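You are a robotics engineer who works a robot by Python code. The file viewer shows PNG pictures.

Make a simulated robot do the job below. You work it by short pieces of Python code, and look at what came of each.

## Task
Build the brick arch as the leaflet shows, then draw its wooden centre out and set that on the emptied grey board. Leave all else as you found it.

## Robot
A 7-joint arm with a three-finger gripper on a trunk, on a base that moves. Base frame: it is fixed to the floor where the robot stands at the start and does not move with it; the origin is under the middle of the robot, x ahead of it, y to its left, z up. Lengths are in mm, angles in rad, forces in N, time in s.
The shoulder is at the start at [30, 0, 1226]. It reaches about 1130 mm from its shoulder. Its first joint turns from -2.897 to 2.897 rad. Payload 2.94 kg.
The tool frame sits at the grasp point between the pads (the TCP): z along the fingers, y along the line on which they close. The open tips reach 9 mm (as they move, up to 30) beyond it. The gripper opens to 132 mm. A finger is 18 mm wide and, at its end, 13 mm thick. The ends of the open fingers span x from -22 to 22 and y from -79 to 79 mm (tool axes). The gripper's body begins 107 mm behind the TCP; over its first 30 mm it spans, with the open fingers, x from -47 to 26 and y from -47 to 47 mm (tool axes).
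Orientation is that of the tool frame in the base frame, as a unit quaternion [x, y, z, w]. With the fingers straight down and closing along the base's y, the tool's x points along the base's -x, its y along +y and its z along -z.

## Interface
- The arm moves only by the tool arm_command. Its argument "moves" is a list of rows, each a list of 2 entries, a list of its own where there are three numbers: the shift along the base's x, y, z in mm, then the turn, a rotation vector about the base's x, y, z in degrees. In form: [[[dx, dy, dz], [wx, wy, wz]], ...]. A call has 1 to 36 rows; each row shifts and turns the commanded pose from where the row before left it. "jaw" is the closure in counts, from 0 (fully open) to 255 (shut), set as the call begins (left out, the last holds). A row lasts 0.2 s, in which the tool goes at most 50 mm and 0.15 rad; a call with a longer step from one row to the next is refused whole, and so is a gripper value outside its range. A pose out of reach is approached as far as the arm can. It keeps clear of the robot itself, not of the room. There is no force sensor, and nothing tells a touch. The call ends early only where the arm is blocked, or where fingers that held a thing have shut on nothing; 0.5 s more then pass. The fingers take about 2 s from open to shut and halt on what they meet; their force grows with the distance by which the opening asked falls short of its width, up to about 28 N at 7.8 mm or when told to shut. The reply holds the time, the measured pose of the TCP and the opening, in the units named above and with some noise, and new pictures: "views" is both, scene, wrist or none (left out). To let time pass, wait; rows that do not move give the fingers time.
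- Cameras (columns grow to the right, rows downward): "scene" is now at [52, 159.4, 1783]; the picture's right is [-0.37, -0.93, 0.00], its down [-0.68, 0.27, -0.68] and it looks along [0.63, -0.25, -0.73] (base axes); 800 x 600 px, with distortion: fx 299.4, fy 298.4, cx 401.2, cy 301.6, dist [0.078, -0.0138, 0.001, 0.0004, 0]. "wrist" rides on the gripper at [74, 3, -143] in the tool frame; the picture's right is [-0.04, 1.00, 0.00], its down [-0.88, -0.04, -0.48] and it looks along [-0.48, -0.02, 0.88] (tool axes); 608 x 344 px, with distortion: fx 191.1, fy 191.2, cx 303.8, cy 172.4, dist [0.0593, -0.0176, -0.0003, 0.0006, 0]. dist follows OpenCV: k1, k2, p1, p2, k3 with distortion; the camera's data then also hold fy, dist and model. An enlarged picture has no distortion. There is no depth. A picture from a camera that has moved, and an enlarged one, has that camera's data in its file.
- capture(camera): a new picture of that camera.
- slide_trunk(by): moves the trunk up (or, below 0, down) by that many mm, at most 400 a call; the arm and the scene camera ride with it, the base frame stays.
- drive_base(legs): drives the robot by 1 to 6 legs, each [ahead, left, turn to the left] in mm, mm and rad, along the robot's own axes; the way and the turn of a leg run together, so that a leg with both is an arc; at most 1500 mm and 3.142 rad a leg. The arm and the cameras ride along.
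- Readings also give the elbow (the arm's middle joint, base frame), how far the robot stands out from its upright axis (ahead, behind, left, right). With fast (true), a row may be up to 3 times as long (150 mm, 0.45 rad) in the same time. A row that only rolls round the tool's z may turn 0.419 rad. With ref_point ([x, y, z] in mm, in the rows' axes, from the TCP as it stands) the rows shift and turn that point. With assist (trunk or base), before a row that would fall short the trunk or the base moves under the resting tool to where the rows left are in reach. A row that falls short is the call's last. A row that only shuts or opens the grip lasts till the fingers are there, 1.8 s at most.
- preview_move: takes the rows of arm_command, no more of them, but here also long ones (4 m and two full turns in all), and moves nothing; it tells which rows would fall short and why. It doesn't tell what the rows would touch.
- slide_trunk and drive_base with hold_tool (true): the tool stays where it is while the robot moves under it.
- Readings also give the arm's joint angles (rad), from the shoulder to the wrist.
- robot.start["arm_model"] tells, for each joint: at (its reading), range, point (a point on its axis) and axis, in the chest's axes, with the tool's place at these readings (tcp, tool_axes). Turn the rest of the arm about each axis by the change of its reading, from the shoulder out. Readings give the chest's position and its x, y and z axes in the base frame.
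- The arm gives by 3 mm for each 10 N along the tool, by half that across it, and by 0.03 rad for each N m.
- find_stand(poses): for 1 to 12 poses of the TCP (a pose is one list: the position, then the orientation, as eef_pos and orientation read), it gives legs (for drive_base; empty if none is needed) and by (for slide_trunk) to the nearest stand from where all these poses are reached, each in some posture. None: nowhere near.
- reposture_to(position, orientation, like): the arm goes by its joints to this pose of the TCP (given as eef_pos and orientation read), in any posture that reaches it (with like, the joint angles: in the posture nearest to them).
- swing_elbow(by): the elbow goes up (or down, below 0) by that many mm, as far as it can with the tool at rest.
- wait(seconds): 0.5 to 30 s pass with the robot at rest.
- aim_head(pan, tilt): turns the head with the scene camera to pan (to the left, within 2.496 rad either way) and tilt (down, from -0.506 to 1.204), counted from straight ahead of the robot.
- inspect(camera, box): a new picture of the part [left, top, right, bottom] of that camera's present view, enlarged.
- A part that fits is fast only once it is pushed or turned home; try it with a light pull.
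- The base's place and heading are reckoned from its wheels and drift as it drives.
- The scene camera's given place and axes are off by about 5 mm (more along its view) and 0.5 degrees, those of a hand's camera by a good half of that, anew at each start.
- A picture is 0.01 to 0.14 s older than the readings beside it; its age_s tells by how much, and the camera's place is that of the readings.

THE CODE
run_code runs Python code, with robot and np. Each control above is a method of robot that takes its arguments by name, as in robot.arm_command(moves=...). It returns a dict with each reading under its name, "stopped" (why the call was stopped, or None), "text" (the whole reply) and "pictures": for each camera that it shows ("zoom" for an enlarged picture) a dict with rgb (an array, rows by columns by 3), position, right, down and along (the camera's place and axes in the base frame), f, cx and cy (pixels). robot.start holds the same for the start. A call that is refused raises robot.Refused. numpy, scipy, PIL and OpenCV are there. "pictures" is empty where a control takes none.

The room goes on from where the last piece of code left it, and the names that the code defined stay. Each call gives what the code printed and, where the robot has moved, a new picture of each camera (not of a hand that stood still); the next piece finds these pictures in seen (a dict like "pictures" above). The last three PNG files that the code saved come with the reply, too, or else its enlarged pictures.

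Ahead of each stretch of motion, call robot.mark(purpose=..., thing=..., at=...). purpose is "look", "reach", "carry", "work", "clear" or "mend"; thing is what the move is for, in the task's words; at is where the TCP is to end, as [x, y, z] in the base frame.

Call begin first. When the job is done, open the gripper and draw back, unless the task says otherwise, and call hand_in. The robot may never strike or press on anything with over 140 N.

Request:
begin()

```text
The code runs in /workdir/runs/start0.
t: 0.0
eef_pos: [472.4, -149.5, 1180.9]
orientation: [0.0, 1.0, 0.0, -0.002]
width: 132.1
joint angles: [0.328, -0.024, 0.314, 1.883, 0.0, 0.965, -0.328]
elbow: [123.8, -29.7, 1654.0]
trunk travel left (down, up): [-289.0, 251.0]
robot x, y, heading: [-2.7, 3.4, 0.0]
stands out: [533.0, 270.0, 274.0, 270.0]
chest position: [3.3, -0.1, 1224.6]
chest axes: [[1.0, 0.0, -0.0033], [0.0, 1.0, 0.0], [0.0033, 0.0, 1.0]]
head pan, tilt: [-0.382, 0.822]
at 0 s; pictures: scene, wrist
```

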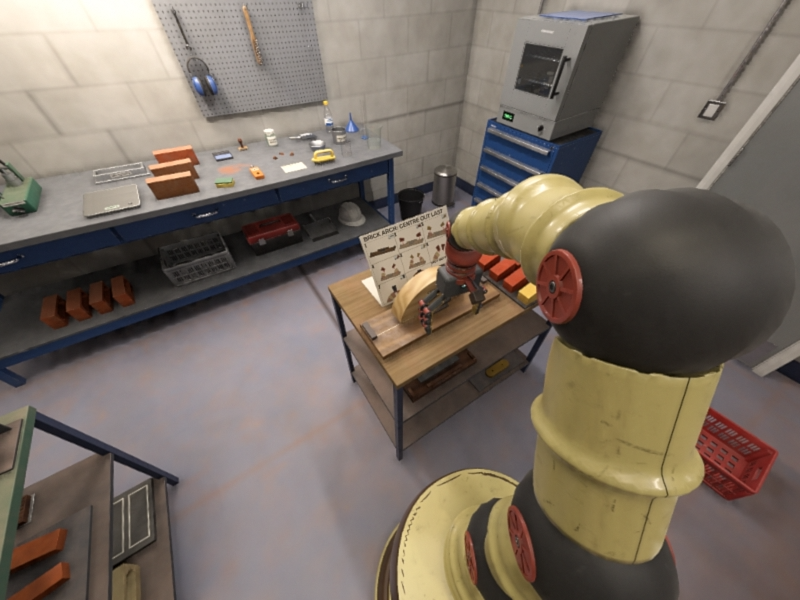

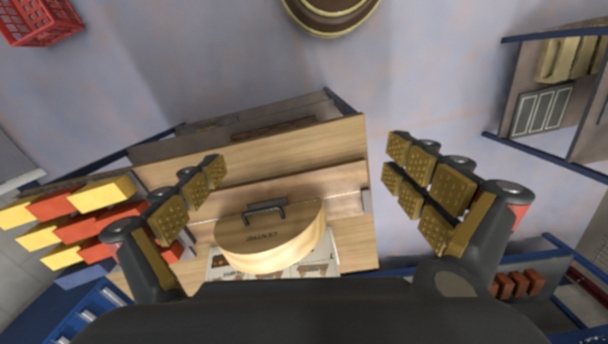

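```python
print(robot.start.keys())
print(robot.start['arm_model'])
r=robot.inspect(camera='scene',box=[350,195,470,315])
r=robot.inspect(camera='scene',box=[320,200,580,400])
r=robot.inspect(camera='wrist',box=[0,110,400,310])
```

```text
dict_keys(['stopped', 'text', 't', 'eef_pos', 'orientation', 'width', 'joint angles', 'elbow', 'trunk travel left (down, up)', 'robot x, y, heading', 'stands out', 'chest position', 'chest axes', 'head pan, tilt', 'pictures', 'arm_model'])
{'at': [0.3283, -0.02391, 0.31398, 1.88356, 0.00087, 0.96569, -0.32882], 'range': [[-2.86234, 2.86234], [-1.46608, 2.05949], [-0.45379, 1.65806], [0.03491, 2.56563], [-2.86234, 2.86234], [-2.00713, 2.00713], [-3.00197, 3.00197]], 'point': [[26.6, 0.0, -176.8], [26.0, 0.0, 1.2], [20.2, 1.7, 224.7], [117.8, -31.8, 427.4], [243.3, -74.4, 387.1], [462.6, -149.0, 228.6], [463.0, -149.0, 158.6]], 'axis': [[0.0033, 0.0, -1.0], [0.3224, 0.9466, 0.0011], [0.3224, 0.9466, 0.0011], [0.3224, 0.9466, 0.0011], [0.7815, -0.2656, -0.5645], [0.3229, 0.9464, 0.0017], [0.0055, -0.0001, -1.0]], 'slides': [False, False, False, False, False, False, False], 'tcp': [464.1, -149.0, -39.4], 'tool_axes': [[-1.0, 0.0, -0.0055], [0.0, 1.0, -0.0001], [0.0055, -0.0001, -1.0]]}
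at 0 s; pictures: 002_zoom.png, 003_zoom.png, 004_zoom.png
```

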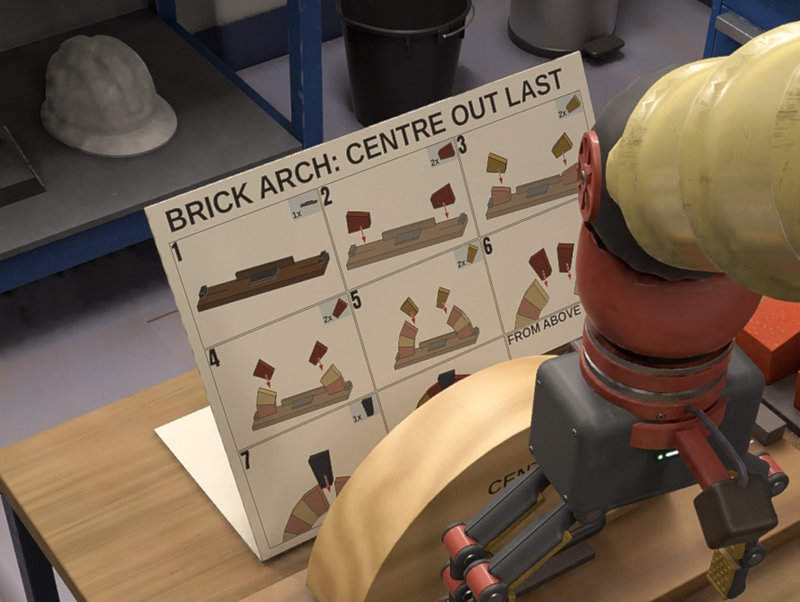

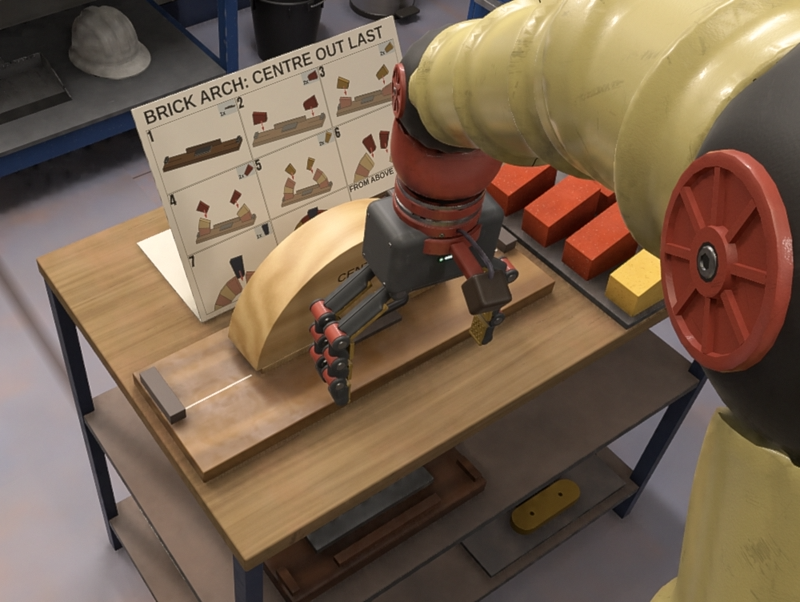

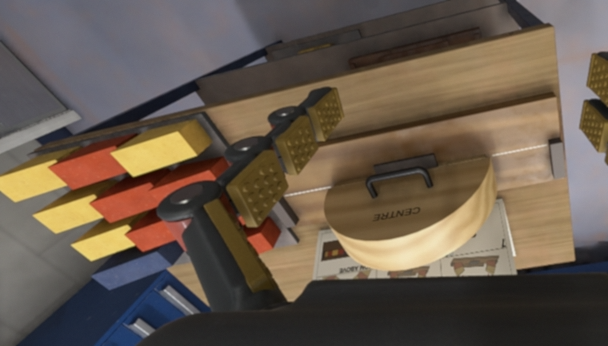

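```python
r=robot.inspect(camera='scene',box=[358,225,418,270])
r=robot.inspect(camera='scene',box=[395,205,455,265])
r=robot.inspect(camera='scene',box=[368,255,428,310])
print({k:v for k,v in r['pictures']['zoom'].items() if k!='rgb'})
print({k:v for k,v in robot.start['pictures']['scene'].items() if k!='rgb'})
print({k:v for k,v in robot.start['pictures']['wrist'].items() if k!='rgb'})
```

```text
{'position': array([  52. ,  159.4, 1783. ]), 'right': array([-0.3726, -0.928 ,  0.0012]), 'down': array([-0.6815,  0.2727, -0.6791]), 'along': array([ 0.6299, -0.2538, -0.734 ]), 'f': 3263.8, 'cx': 434.8, 'cy': 509.3, 'age_s': 0.091}
{'position': array([  52. ,  159.4, 1783. ]), 'right': array([-0.3726, -0.928 ,  0.0012]), 'down': array([-0.6815,  0.2727, -0.6791]), 'along': array([ 0.6299, -0.2538, -0.734 ]), 'f': 299.4, 'cx': 401.2, 'cy': 301.6, 'fy': 298.4, 'dist': array([ 0.078 , -0.0138,  0.001 ,  0.0004,  0.    ]), 'model': 'radial', 'age_s': 0.091}
{'position': array([ 399.2, -145.9, 1323.7]), 'right': array([ 4.150e-02,  9.992e-01, -3.000e-04]), 'down': array([ 0.8799, -0.0363,  0.4738]), 'along': array([ 0.4734, -0.0199, -0.8807]), 'f': 191.1, 'cx': 303.8, 'cy': 172.4, 'fy': 191.2, 'dist': array([ 0.0593, -0.0176, -0.0003,  0.0006,  0.    ]), 'model': 'radial', 'age_s': 0.102}
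at 0 s; pictures: 005_zoom.png, 006_zoom.png, 007_zoom.png
```

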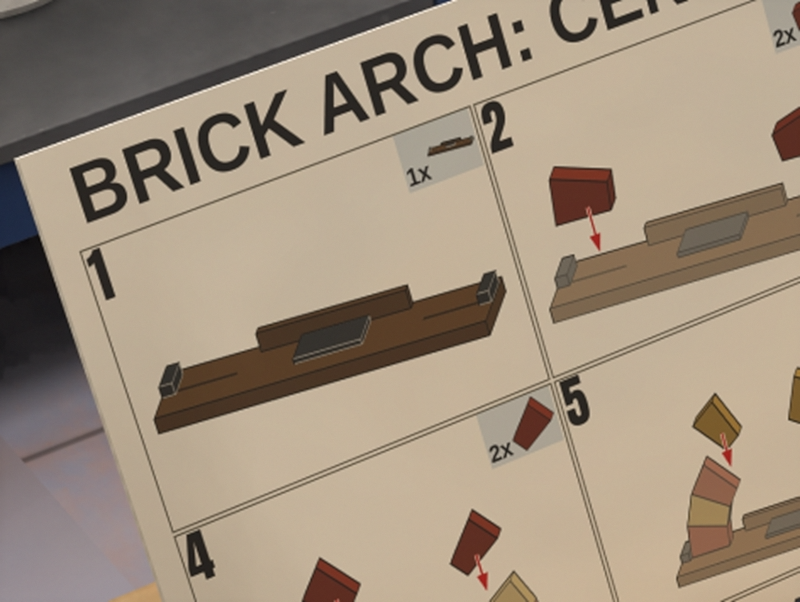

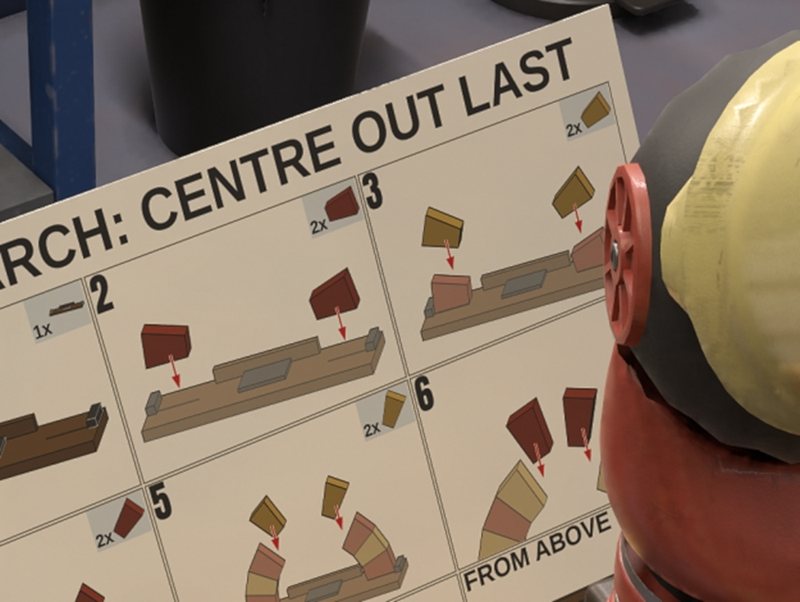

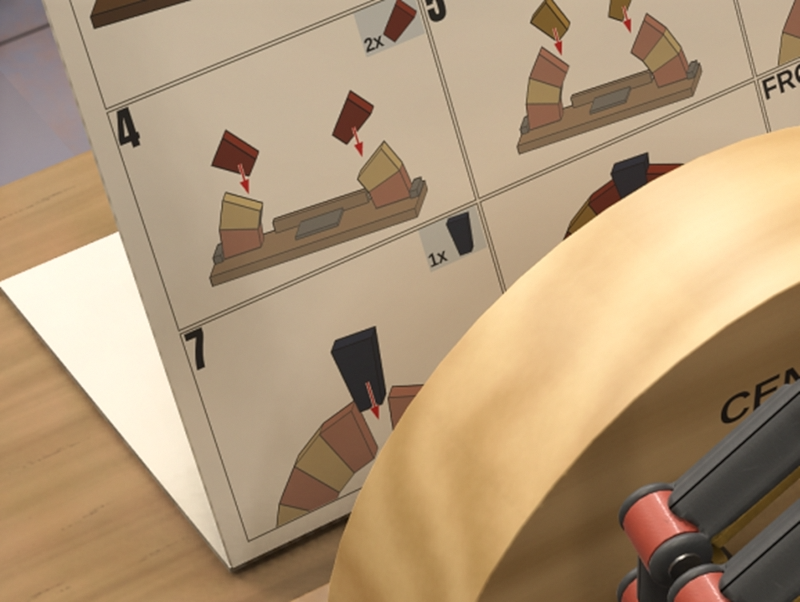

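```python
r=robot.inspect(camera='wrist',box=[195,215,355,295])
r=robot.inspect(camera='wrist',box=[0,160,200,300])
r=robot.inspect(camera='wrist',box=[180,150,390,270])
```

```text
at 0 s; pictures: 008_zoom.png, 009_zoom.png, 010_zoom.png
```

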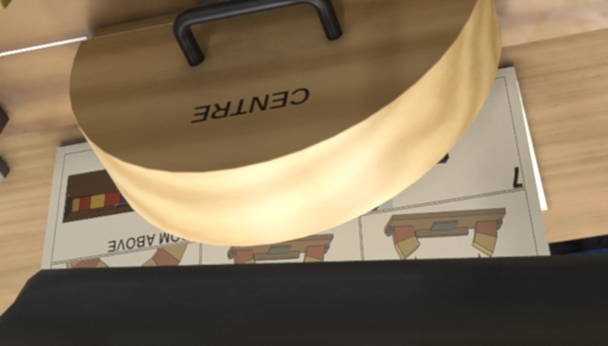

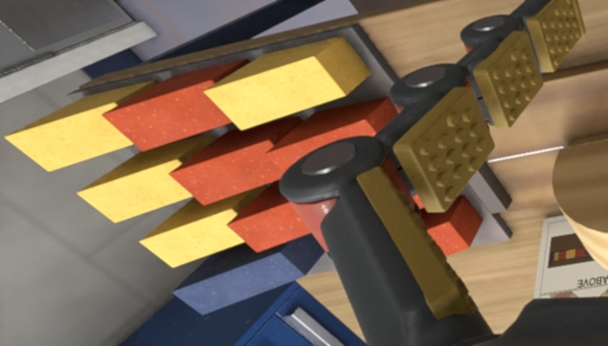

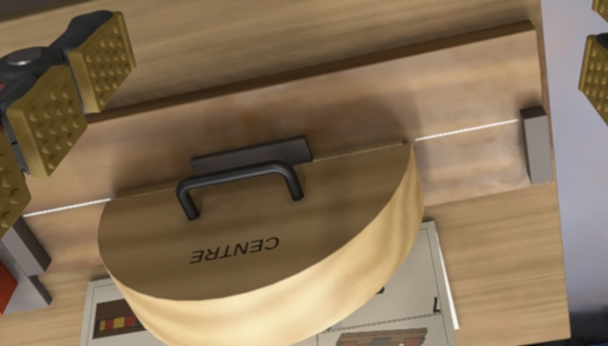

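```python
import cv2, os
from PIL import Image, ImageDraw
from scipy.spatial.transform import Rotation as Rot
from scipy.optimize import least_squares
np.set_printoptions(precision=1,suppress=True,linewidth=160)
def Kof(p): return np.array([[p['f'],0,p['cx']],[0,p.get('fy',p['f']),p['cy']],[0,0,1.]])
def Dof(p): return np.array(p.get('dist',np.zeros(5)),float)
def Rof(p):
    R=np.array([p['right'],p['down'],p['along']],float)
    U,S,Vt=np.linalg.svd(R); return U@Vt
def ray(p,u,v):
    xy=cv2.undistortPointsIter(np.array([[[u,v]]],float),Kof(p),Dof(p),None,None,(cv2.TERM_CRITERIA_COUNT|cv2.TERM_CRITERIA_EPS,100,1e-9))[0,0] if hasattr(cv2,'undistortPointsIter') else cv2.undistortPoints(np.array([[[u,v]]],float),Kof(p),Dof(p))[0,0]
    d=Rof(p).T@np.array([xy[0],xy[1],1.]); return np.array(p['position'],float),d/np.linalg.norm(d)
def proj(p,X):
    X=np.atleast_2d(np.array(X,float)); Xc=(X-p['position'])@Rof(p).T
    uv,_=cv2.projectPoints(Xc,np.zeros(3),np.zeros(3),Kof(p),Dof(p)); return uv[:,0,:]
def onz(p,u,v,z):
    o,d=ray(p,u,v); return o+d*(z-o[2])/d[2]
def tri(*obs):
    A=np.zeros((3,3));b=np.zeros(3);rs=[]
    for p,u,v in obs:
        o,d=ray(p,u,v);M=np.eye(3)-np.outer(d,d);A+=M;b+=M@o;rs.append((o,M))
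    X=np.linalg.solve(A,b); return X,[round(float(np.linalg.norm(M@(X-o))),1) for o,M in rs]
def zoom(cam,box):
    return robot.inspect(camera=cam,box=[int(b) for b in box])['pictures']['zoom']
def save(p,name,scale=1,grid=0):
    im=Image.fromarray(p['rgb'] if isinstance(p,dict) else p)
    if scale!=1: im=im.resize((int(im.width*scale),int(im.height*scale)),Image.BICUBIC)
    im.save(name)
zs1=zoom('scene',[320,260,440,400]); zw1=zoom('wrist',[270,90,400,290]); zs2=zoom('scene',[440,230,560,330])
save(zs1,'a.png');save(zw1,'b.png');save(zs2,'c.png')
print(zs1['rgb'].shape,zw1['rgb'].shape)
```

```text
(602, 800, 3) (346, 608, 3)
at 0 s; pictures: a.png, b.png, c.png
```

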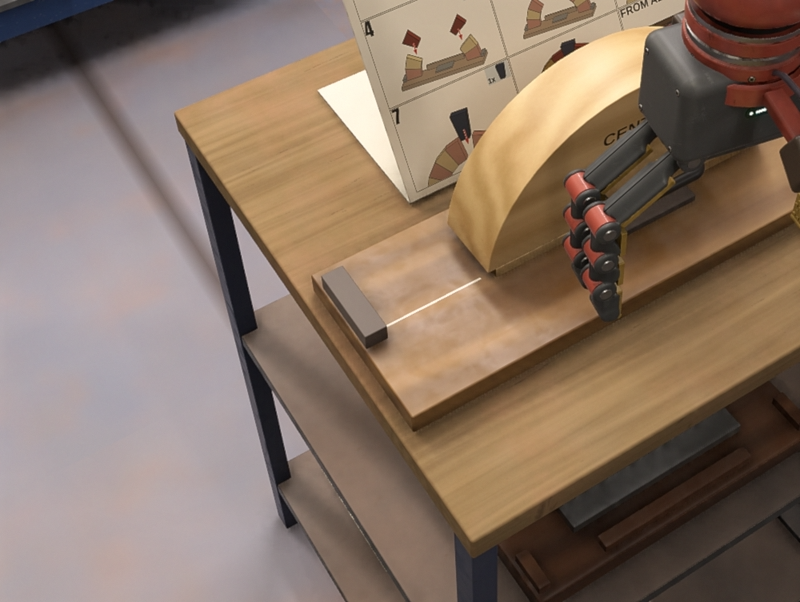

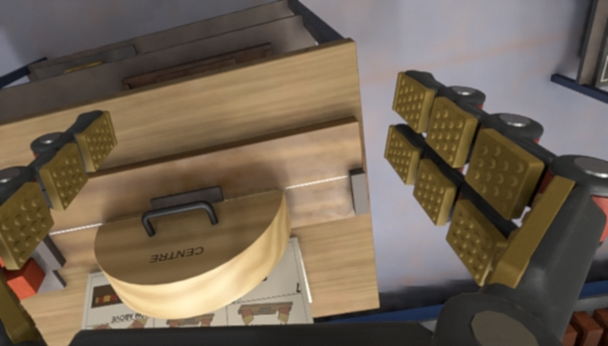

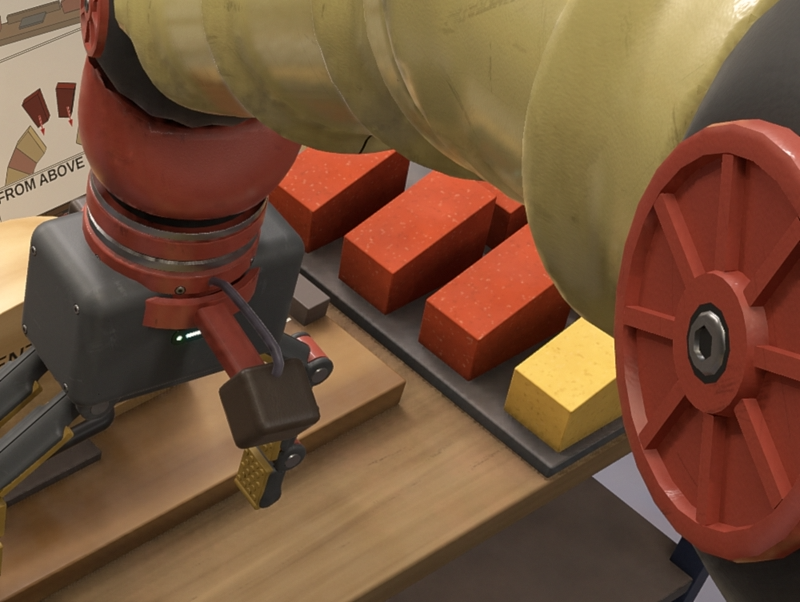

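```python
print('table near-left',tri((zs1,472,543),(zw1,356,41)))
print('table far-left',tri((zs1,175,112),(zw1,380,308)))
print('plank near-left top',tri((zs1,414,417),(zw1,358,122)))
print('line left end',tri((zs1,388,326),(zw1,349,176)))
print('line right end',tri((zs1,480,279),(zw1,287,187)))
print('leaflet corner',tri((zs1,411,203),(zw1,296,238)))
for z in (740,760,780):
    print(z,onz(zs1,472,543,z),onz(zs1,175,112,z),onz(zs1,799,352,z),onz(zs2,548,476,z),onz(zs2,300,277,z))
```

```text
table near-left (array([499.8,  -5.3, 850.6]), [0.9, 0.9])
table far-left (array([1056.4,  103.7,  858.8]), [2.6, 2.6])
plank near-left top (array([610.2,   2.5, 875.6]), [1.5, 1.5])
line left end (array([696.1,  -5.3, 888.4]), [1.5, 1.5])
line right end (array([ 721.1, -100. ,  878.2]), [0.9, 0.9])
leaflet corner (array([850.1, -79.5, 857.3]), [2.9, 2.9])
740 [552.  -25.3 740. ] [1181.5   97.6  740. ] [ 621.3 -396.2  740. ] [ 692.7 -707.6  740. ] [ 958.9 -653.   740. ]
760 [542.4 -21.7 760. ] [1159.8   98.8  760. ] [ 610.4 -385.6  760. ] [ 680.4 -690.9  760. ] [ 941.5 -637.4  760. ]
780 [532.8 -18.2 780. ] [1138.2  100.   780. ] [ 599.4 -374.9  780. ] [ 668.2 -674.3  780. ] [ 924.1 -621.8  780. ]
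at 0 s; pictures: none, as the robot has not moved
```

```python
zw2=zoom('wrist',[0,160,200,300]); save(zw2,'a.png',2)
zt=853
A=onz(zs1,472,543,zt);B=onz(zs1,175,112,zt);C=onz(zs1,799,352,zt);D=onz(zs2,548,480,zt)
print(A,B,C,D, np.degrees(np.arctan2(*(B-A)[[1,0]])),np.degrees(np.arctan2(*(D-A)[[1,0]])))
ang=np.arctan2(*(B-A)[[1,0]]);U=np.array([np.cos(ang),np.sin(ang),0]);W=np.array([np.sin(ang),-np.cos(ang),0])
def tb(X): return np.array([(X-A)@U,(X-A)@W,X[2]-zt])
for n,uv,z in [('board near left',(zs2,548,474),858),('y1 top corner',(zs2,571,412),905),('y1 bottom',(zs2,560,452),858),('y1 bottom far',(zs2,505,411),858),('r bottom',(zs2,468,380),858),('r bottom far',(zs2,419,342),858),('r2 bottom',(zs2,386,314),858),('r2 bottom far',(zs2,339,277),858),('r2 bottom right',(zs2,486,247),858),('r3 bottom',(zs2,308,252),858),('plank nr',(zs2,405,379),876),
  ('board near right',(zw2,78,90),858),('y far right top',(zw2,5,138),905),('y far right top',(zw2,48,170),905),('y2',(zw2,78,193),905),('y3',(zw2,140,241),905),('key',(zw2,174,292),905),('key',(zw2,203,314),905),('board far left',(zw2,510,237),858),('board near left',(zw2,355,24),858)]:
    print(n,tb(onz(*uv,z)))
```

```text
[497.8  -5.3 853. ] [1059.1  104.3  853. ] [ 559.6 -336.   853. ] [ 620.3 -611.3  853. ] 11.047769415141591 -78.57555300266098
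board near left [  5.6 617.9   5. ]
y1 top corner [ 14.5 629.9  52. ]
y1 bottom [ 15.1 640.6   5. ]
y1 bottom far [ 63.  638.4   5. ]
r bottom [ 98.8 639.4   5. ]
r bottom far [145.8 638.4   5. ]
r2 bottom [180.4 639.6   5. ]
r2 bottom far [229.2 639.1   5. ]
r2 bottom right [192.7 758.8   5. ]
r3 bottom [263.  639.2   5. ]
plank nr [113.8 585.5  23. ]
board near right [  6.5 993.3   5. ]
y far right top [  27.5 1043.4   52. ]
y far right top [  77.5 1041.3   52. ]
y2 [ 115.9 1040.7   52. ]
y3 [ 204.1 1040.    52. ]
key [ 302.2 1082.4   52. ]
key [ 354.3 1082.8   52. ]
board far left [356.1 623.7   5. ]
board near left [  5.4 621.5   5. ]
at 0 s; pictures: a.png
```

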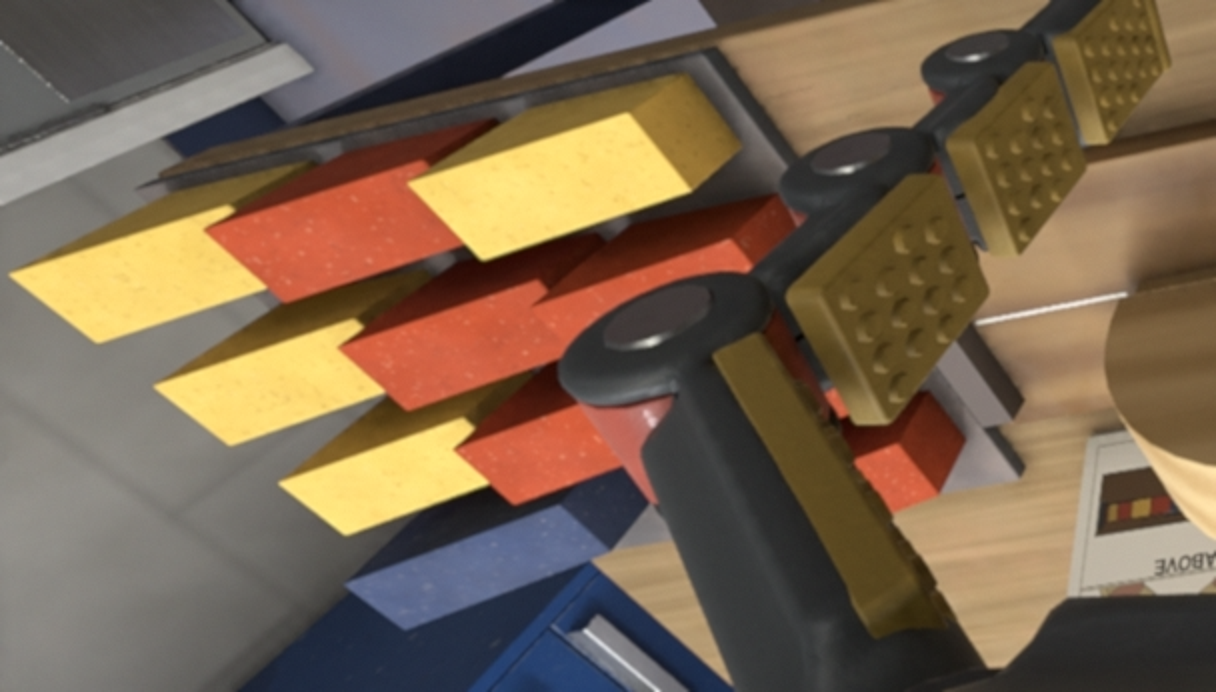

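```python
ps=robot.start['pictures']['scene'];pw=robot.start['pictures']['wrist']
zb=zoom('scene',[660,390,800,510]);zb2=zoom('wrist',[0,0,140,80]);save(zb,'a.png');save(zb2,'b.png')
for uv in [(728,500),(700,480),(755,492),(777,452),(710,408)]:
    print(uv,onz(ps,*uv,0),onz(ps,*uv,200))
for uv in [(84,28),(45,46),(10,42),(68,0)]:
    print(uv,onz(pw,*uv,0),onz(pw,*uv,200))
print('table leg',onz(ps,400,460,0),onz(ps,523,371,0))
```

```text
(728, 500) [ -200.1 -1425.6     0. ] [ -171.8 -1247.8   200. ]
(700, 480) [  -99.9 -1389.      0. ] [  -82.9 -1215.3   200. ]
(755, 492) [ -220.6 -1578.4     0. ] [ -190.1 -1383.4   200. ]
(777, 452) [ -141.7 -1880.9     0. ] [ -119.9 -1652.1   200. ]
(710, 408) [  132.5 -1809.6     0. ] [  123.4 -1588.8   200. ]
(84, 28) [  176.8 -1327.7     0. ] [  210.4 -1149.1   200. ]
(45, 46) [  246.7 -1595.6     0. ] [  269.7 -1376.6   200. ]
(10, 42) [  211.3 -1795.      0. ] [  239.7 -1545.8   200. ]
(68, 0) [   56.1 -1346.8     0. ] [  108.  -1165.4   200. ]
table leg [506.9 -18.4   0. ] [ 704.2 -969.6    0. ]
at 0 s; pictures: a.png, b.png
```

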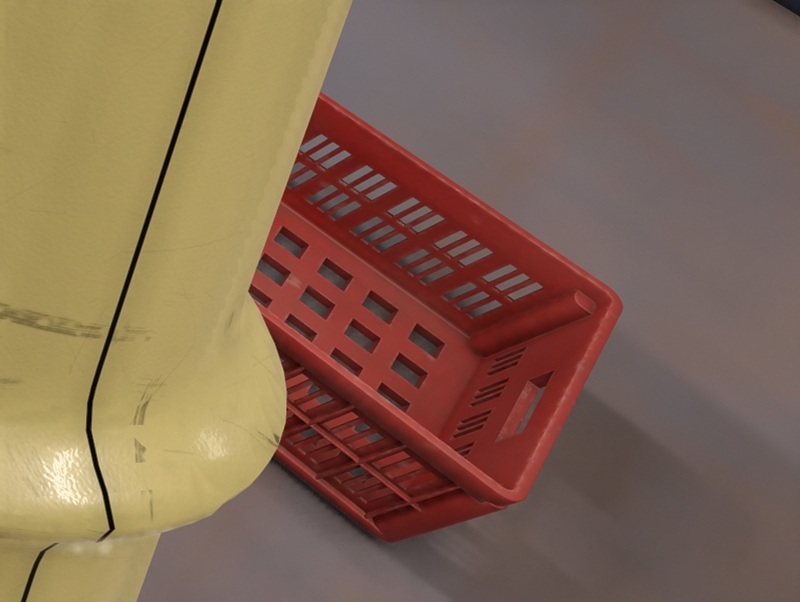

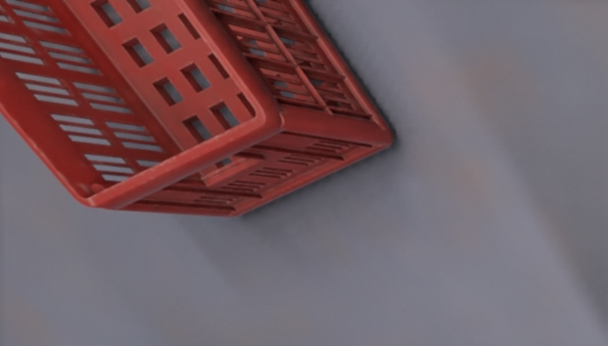

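```python
def rectify(p,O,ex,ey,xr,yr,res):
    xs=np.arange(xr[0],xr[1],res);ys=np.arange(yr[1],yr[0],-res)
    X,Y=np.meshgrid(xs,ys);P=np.array(O)+X[...,None]*np.array(ex)+Y[...,None]*np.array(ey)
    Xc=(P.reshape(-1,3)-p['position'])@Rof(p).T
    x=Xc[:,0]/Xc[:,2];y=Xc[:,1]/Xc[:,2];k1,k2,p1,p2,k3=Dof(p);r2=x*x+y*y;g=1+k1*r2+k2*r2*r2
    xd=x*g+2*p1*x*y+p2*(r2+2*x*x);yd=y*g+p1*(r2+2*y*y)+2*p2*x*y
    u=(xd*p['f']+p['cx']).reshape(X.shape).astype(np.float32);v=(yd*p.get('fy',p['f'])+p['cy']).reshape(X.shape).astype(np.float32)
    return cv2.remap(p['rgb'],u,v,cv2.INTER_CUBIC)
zl=zoom('scene',[345,200,478,300])
# leaflet plane: bottom corner and top-left corner (same W)
Lb=onz(zs1,411,203,zt)
o,d=ray(ps,359,237); t=((Lb-o)@W)/(d@W); Lt=o+t*d; print(tb(Lb),tb(Lt))
ey=(Lt-Lb)/np.linalg.norm(Lt-Lb)
save(rectify(zl,Lb,W,ey,(-10,400),(0,300),0.3),'a.png')
old_w=[zoom('wrist',b) for b in ([50,160,150,217],[0,180,100,237],[20,225,120,282],[40,240,140,297],[120,215,220,272])]
save(np.vstack([np.hstack([old_w[1]['rgb'],old_w[0]['rgb']]),np.hstack([old_w[3]['rgb'],old_w[4]['rgb']])]),'b.png')
save(rectify(zs2,A+W*639,U,[0,0,1],(0,330),(-10,90),0.25),'c.png')
```

```text
[331.6 140.4   0. ] [487.1 140.4 255.9]
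at 0 s; pictures: a.png, b.png, c.png
```

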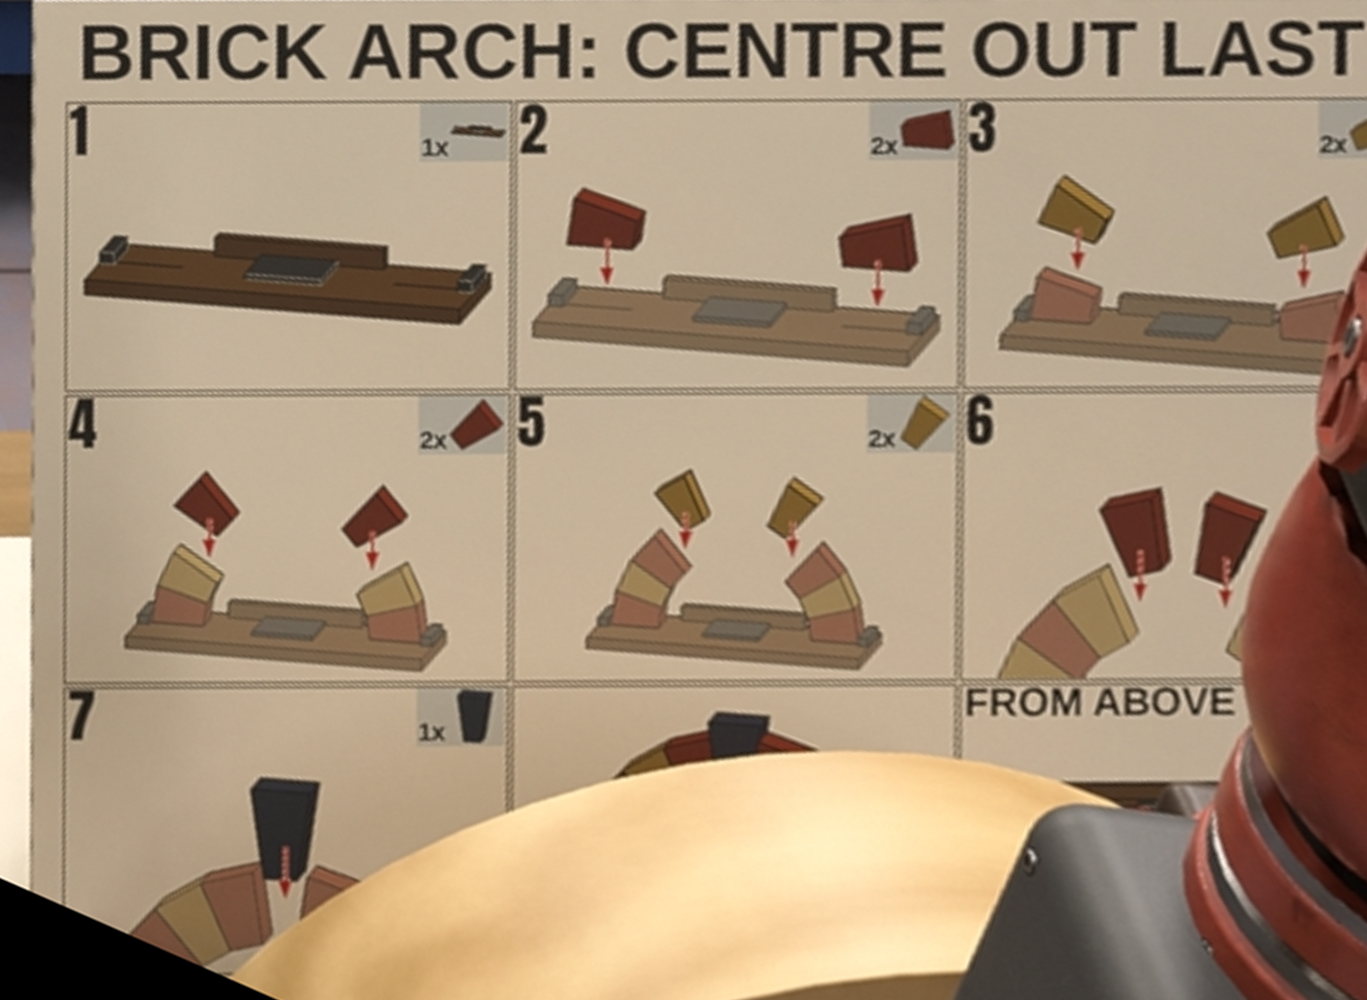

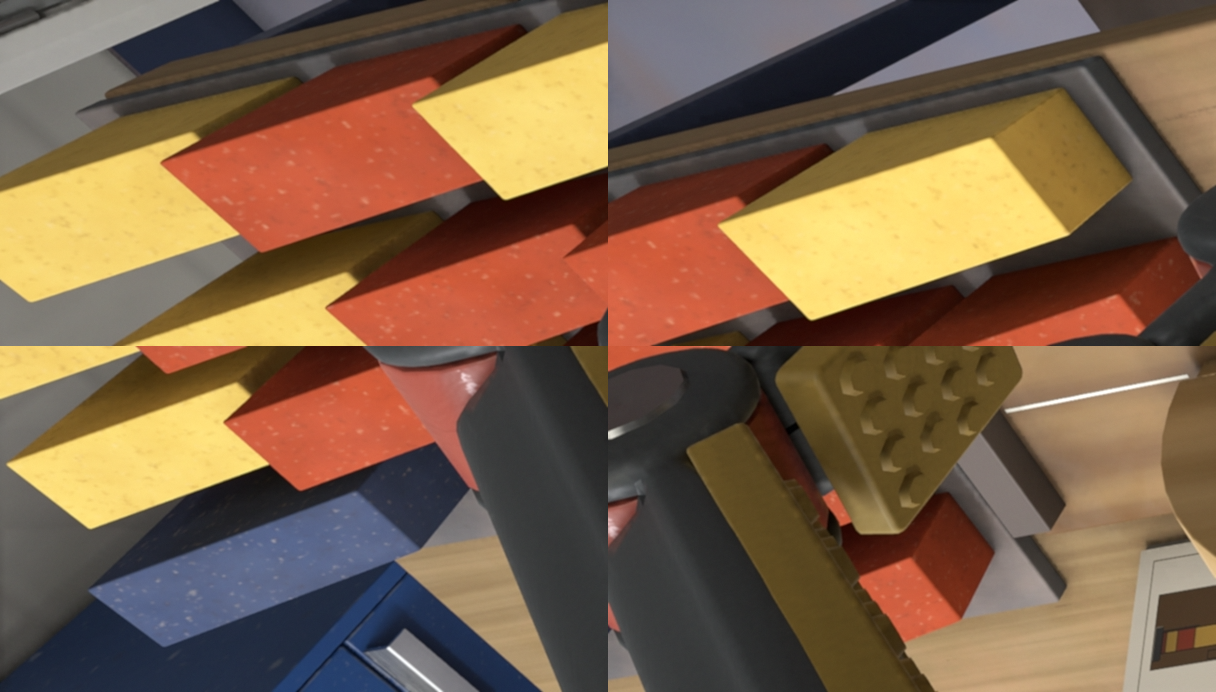

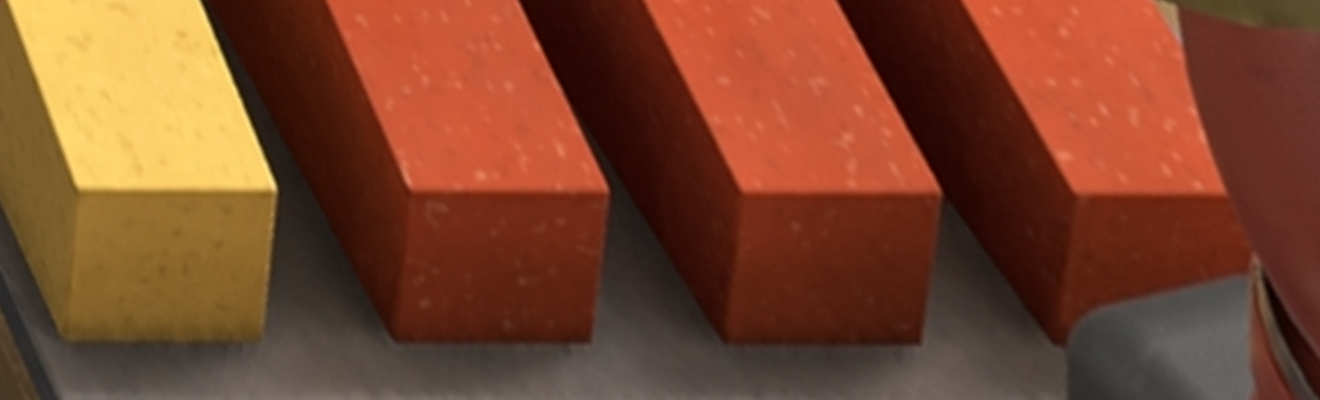

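```python
th=np.radians(11.2)
goal=A+U*(-385)+W*545
d=goal[:2]-np.array([-2.7,3.4])
V=np.array([[np.sin(th)/th,-(1-np.cos(th))/th],[(1-np.cos(th))/th,np.sin(th)/th]])
leg=np.linalg.solve(V,d);print(goal,leg)
R2=np.array([[np.cos(th),-np.sin(th)],[np.sin(th),np.cos(th)]])
at=goal[:2]+R2@np.array([475,-153])
robot.mark(purpose='reach',thing='bricks on the grey board',at=[float(at[0]),float(at[1]),1181.])
r=robot.drive_base(legs=[[float(leg[0]),float(leg[1]),float(th)]]);print(r['text'])
```

```text
[ 224.4 -613.9  853. ] [ 166.  -637.6]
t: 3.5
eef_pos: [727.9, -675.5, 1180.7]
orientation: [-0.096, 0.995, 0.001, -0.001]
width: 132.1
joint angles: [0.326, -0.026, 0.314, 1.885, 0.0, 0.967, -0.326]
elbow: [361.2, -626.2, 1653.9]
trunk travel left (down, up): [-289.0, 251.0]
robot x, y, heading: [235.5, -619.3, 0.189]
stands out: [533.0, 286.0, 270.0, 270.0]
chest position: [240.6, -621.9, 1225.2]
chest axes: [[0.9816, 0.191, -0.0041], [-0.191, 0.9816, 0.0026], [0.0045, -0.0018, 1.0]]
head pan, tilt: [-0.382, 0.82]
at 3 s; pictures: scene, wrist
```

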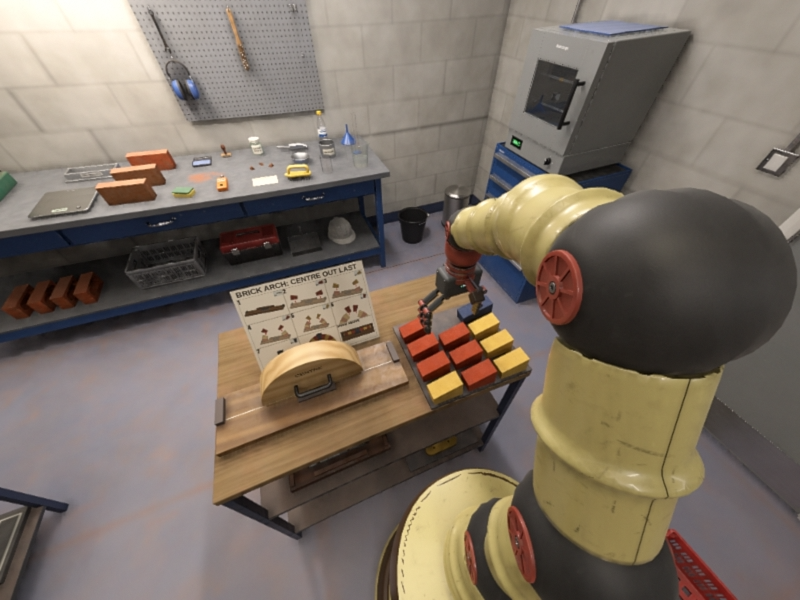

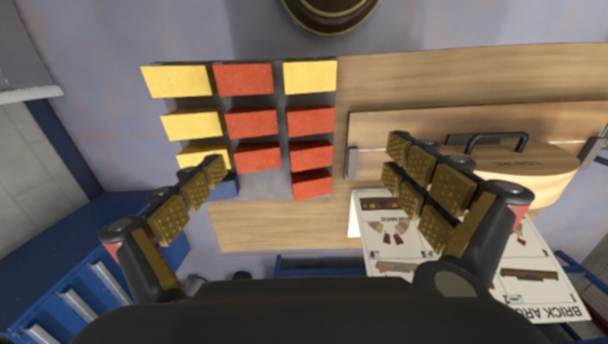

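```python
s0=seen['scene'];w0=seen['wrist']
S_leaf=zoom('scene',[228,255,382,370]);S_br=zoom('scene',[395,300,540,412]);S_c=zoom('scene',[245,325,378,425])
save(S_leaf,'a.png',1.5);save(S_br,'b.png',2);save(S_c,'c.png',2)
```

```text
at 3 s; pictures: a.png, b.png, c.png
```

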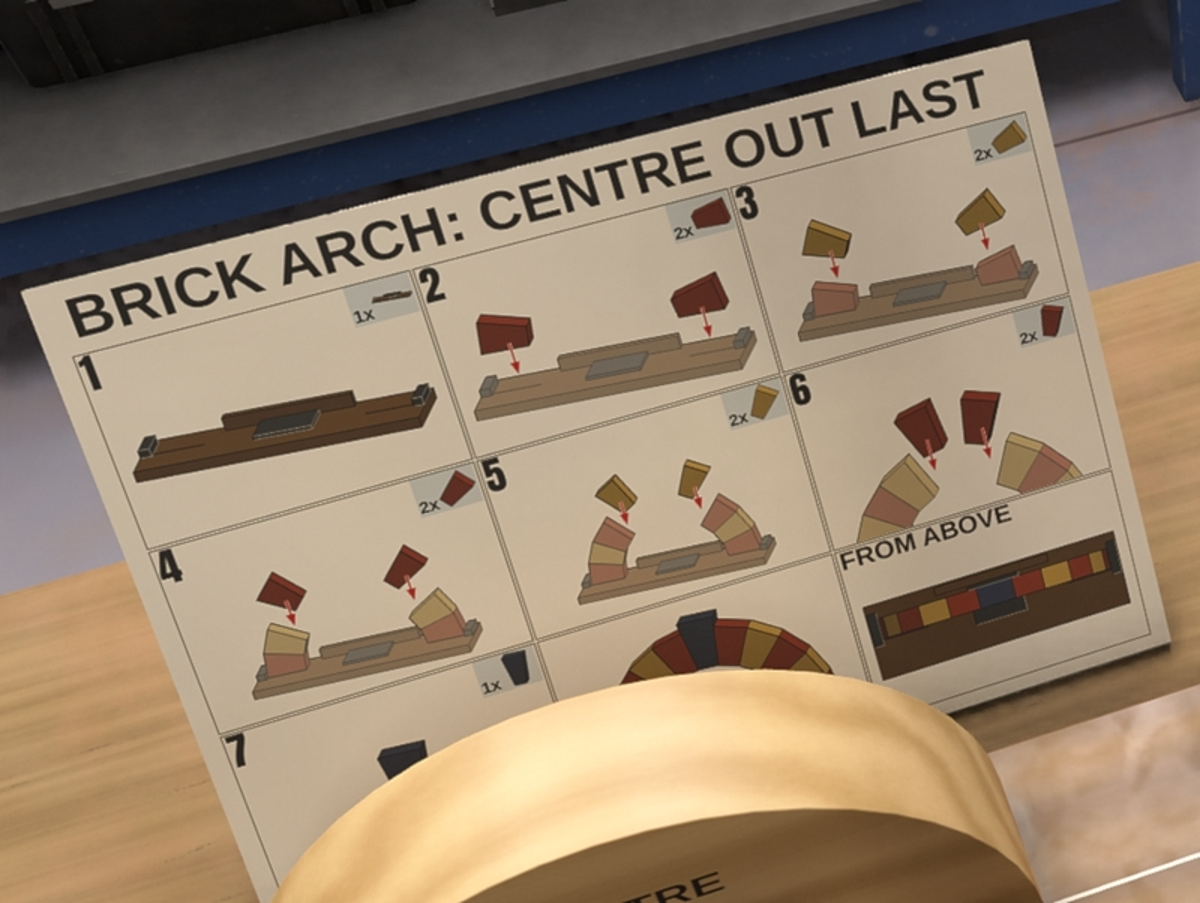

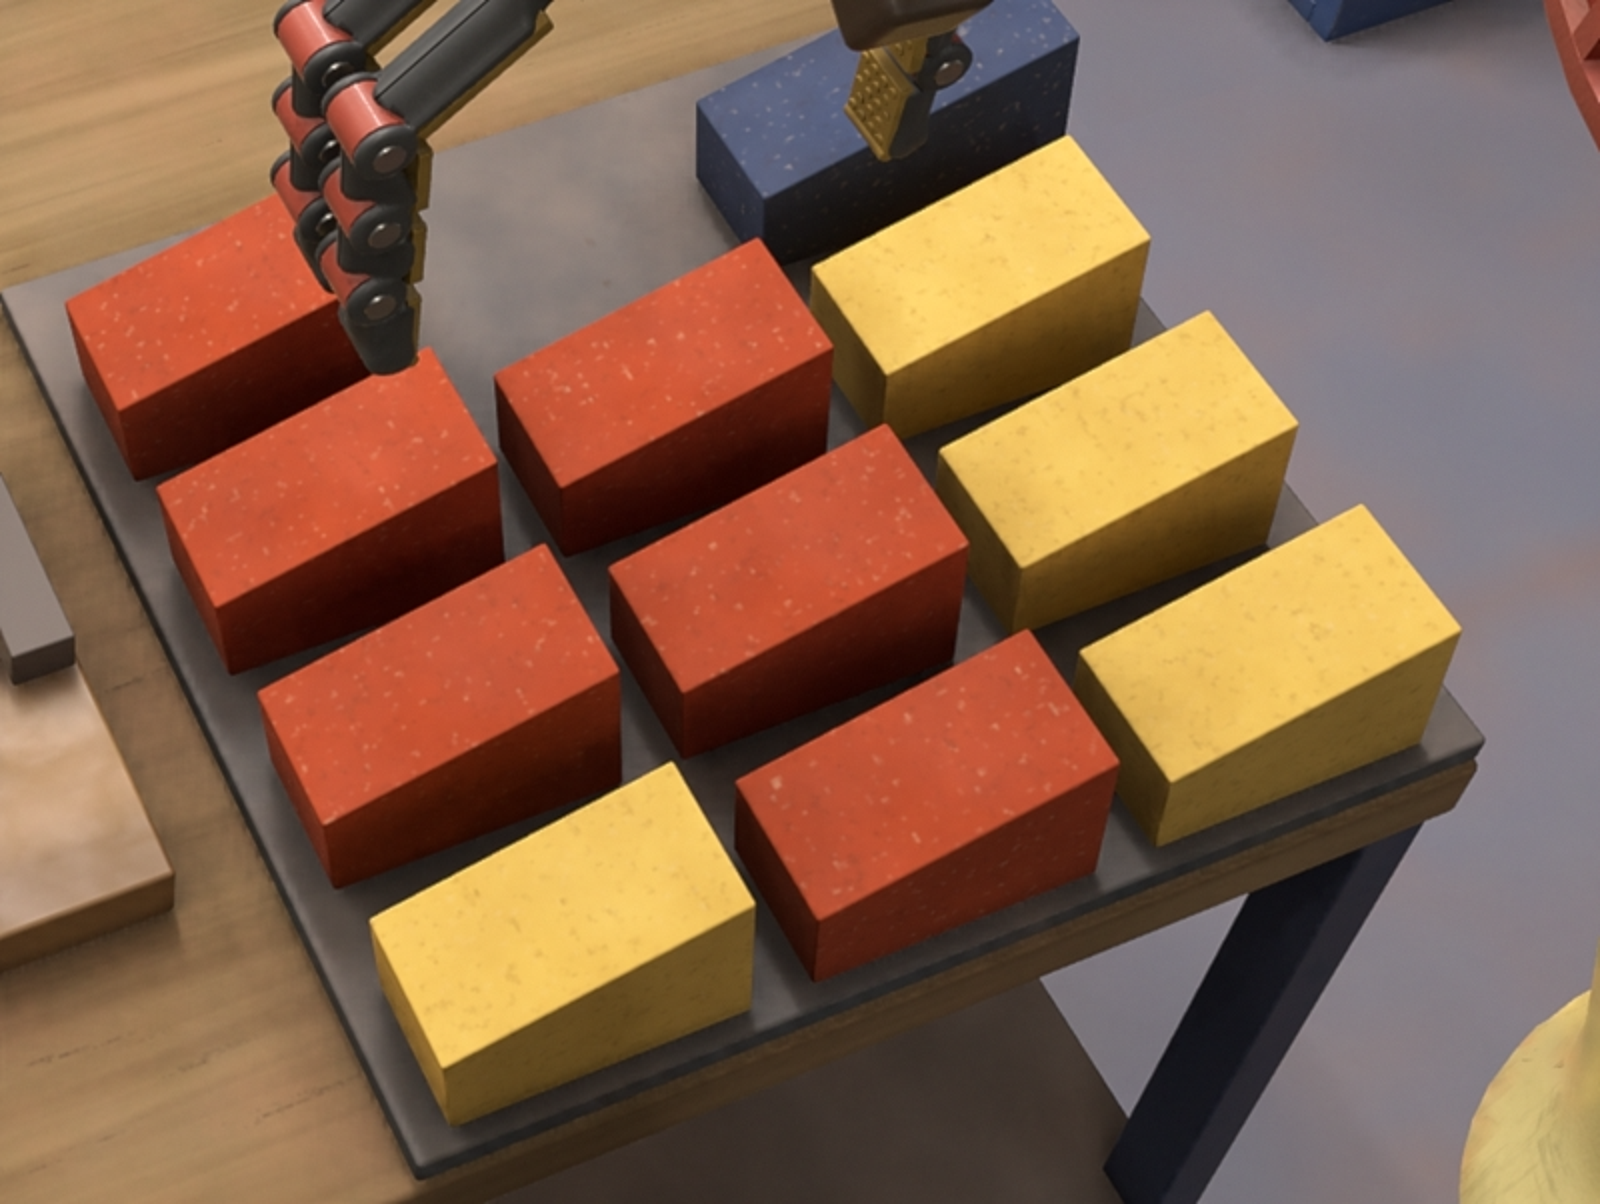

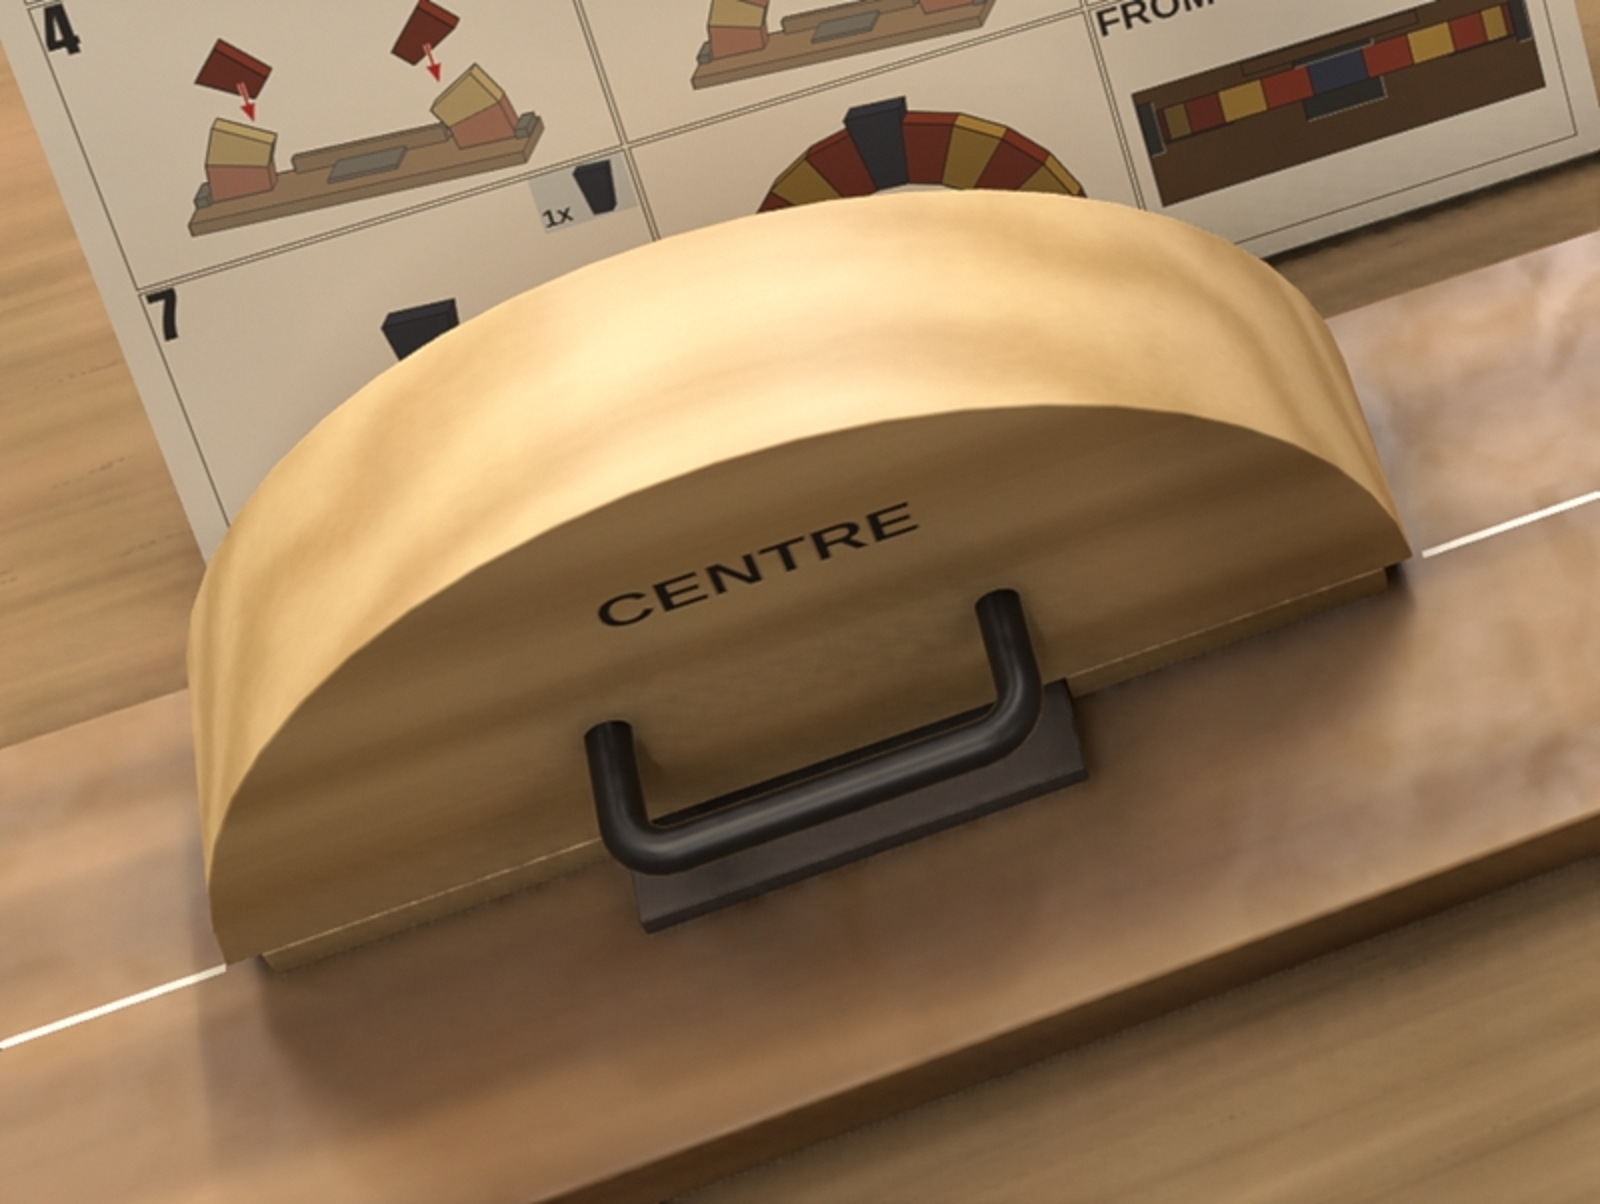

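```python
S_l=zoom('scene',[180,365,313,465]);S_r=zoom('scene',[320,320,453,420])
W_br=zoom('wrist',[125,50,385,205])
save(S_l,'a.png',2);save(S_r,'b.png',2);save(W_br,'c.png',2.5)
for p in (S_leaf,S_br,S_c,S_l,S_r,W_br,w0): print(p['position'],p['along']*1000,p['right']*1000,p['f'],p['cx'],p['cy'])
```

```text
[ 258.6 -456.4 1783.3] [ 665.8 -127.2 -735.2] [-188.6 -982.    -0.9] 1567.0 893.0 244.1
[ 258.6 -456.4 1783.3] [ 665.8 -127.2 -735.2] [-188.6 -982.    -0.9] 1619.6 47.2 8.9
[ 258.6 -456.4 1783.3] [ 665.8 -127.2 -735.2] [-188.6 -982.    -0.9] 1816.2 934.2 -139.3
[ 258.6 -456.4 1783.3] [ 665.8 -127.2 -735.2] [-188.6 -982.    -0.9] 1831.8 1314.5 -374.1
[ 258.6 -456.4 1783.3] [ 665.8 -127.2 -735.2] [-188.6 -982.    -0.9] 1809.0 487.7 -109.2
[ 654.8 -687.5 1324.2] [ 467.9   72.7 -880.8] [-148.3  988.9    2.9] 434.6 408.9 271.7
[ 654.8 -687.5 1324.2] [ 467.9   72.7 -880.8] [-148.3  988.9    2.9] 191.1 303.8 172.4
at 3 s; pictures: a.png, b.png, c.png
```

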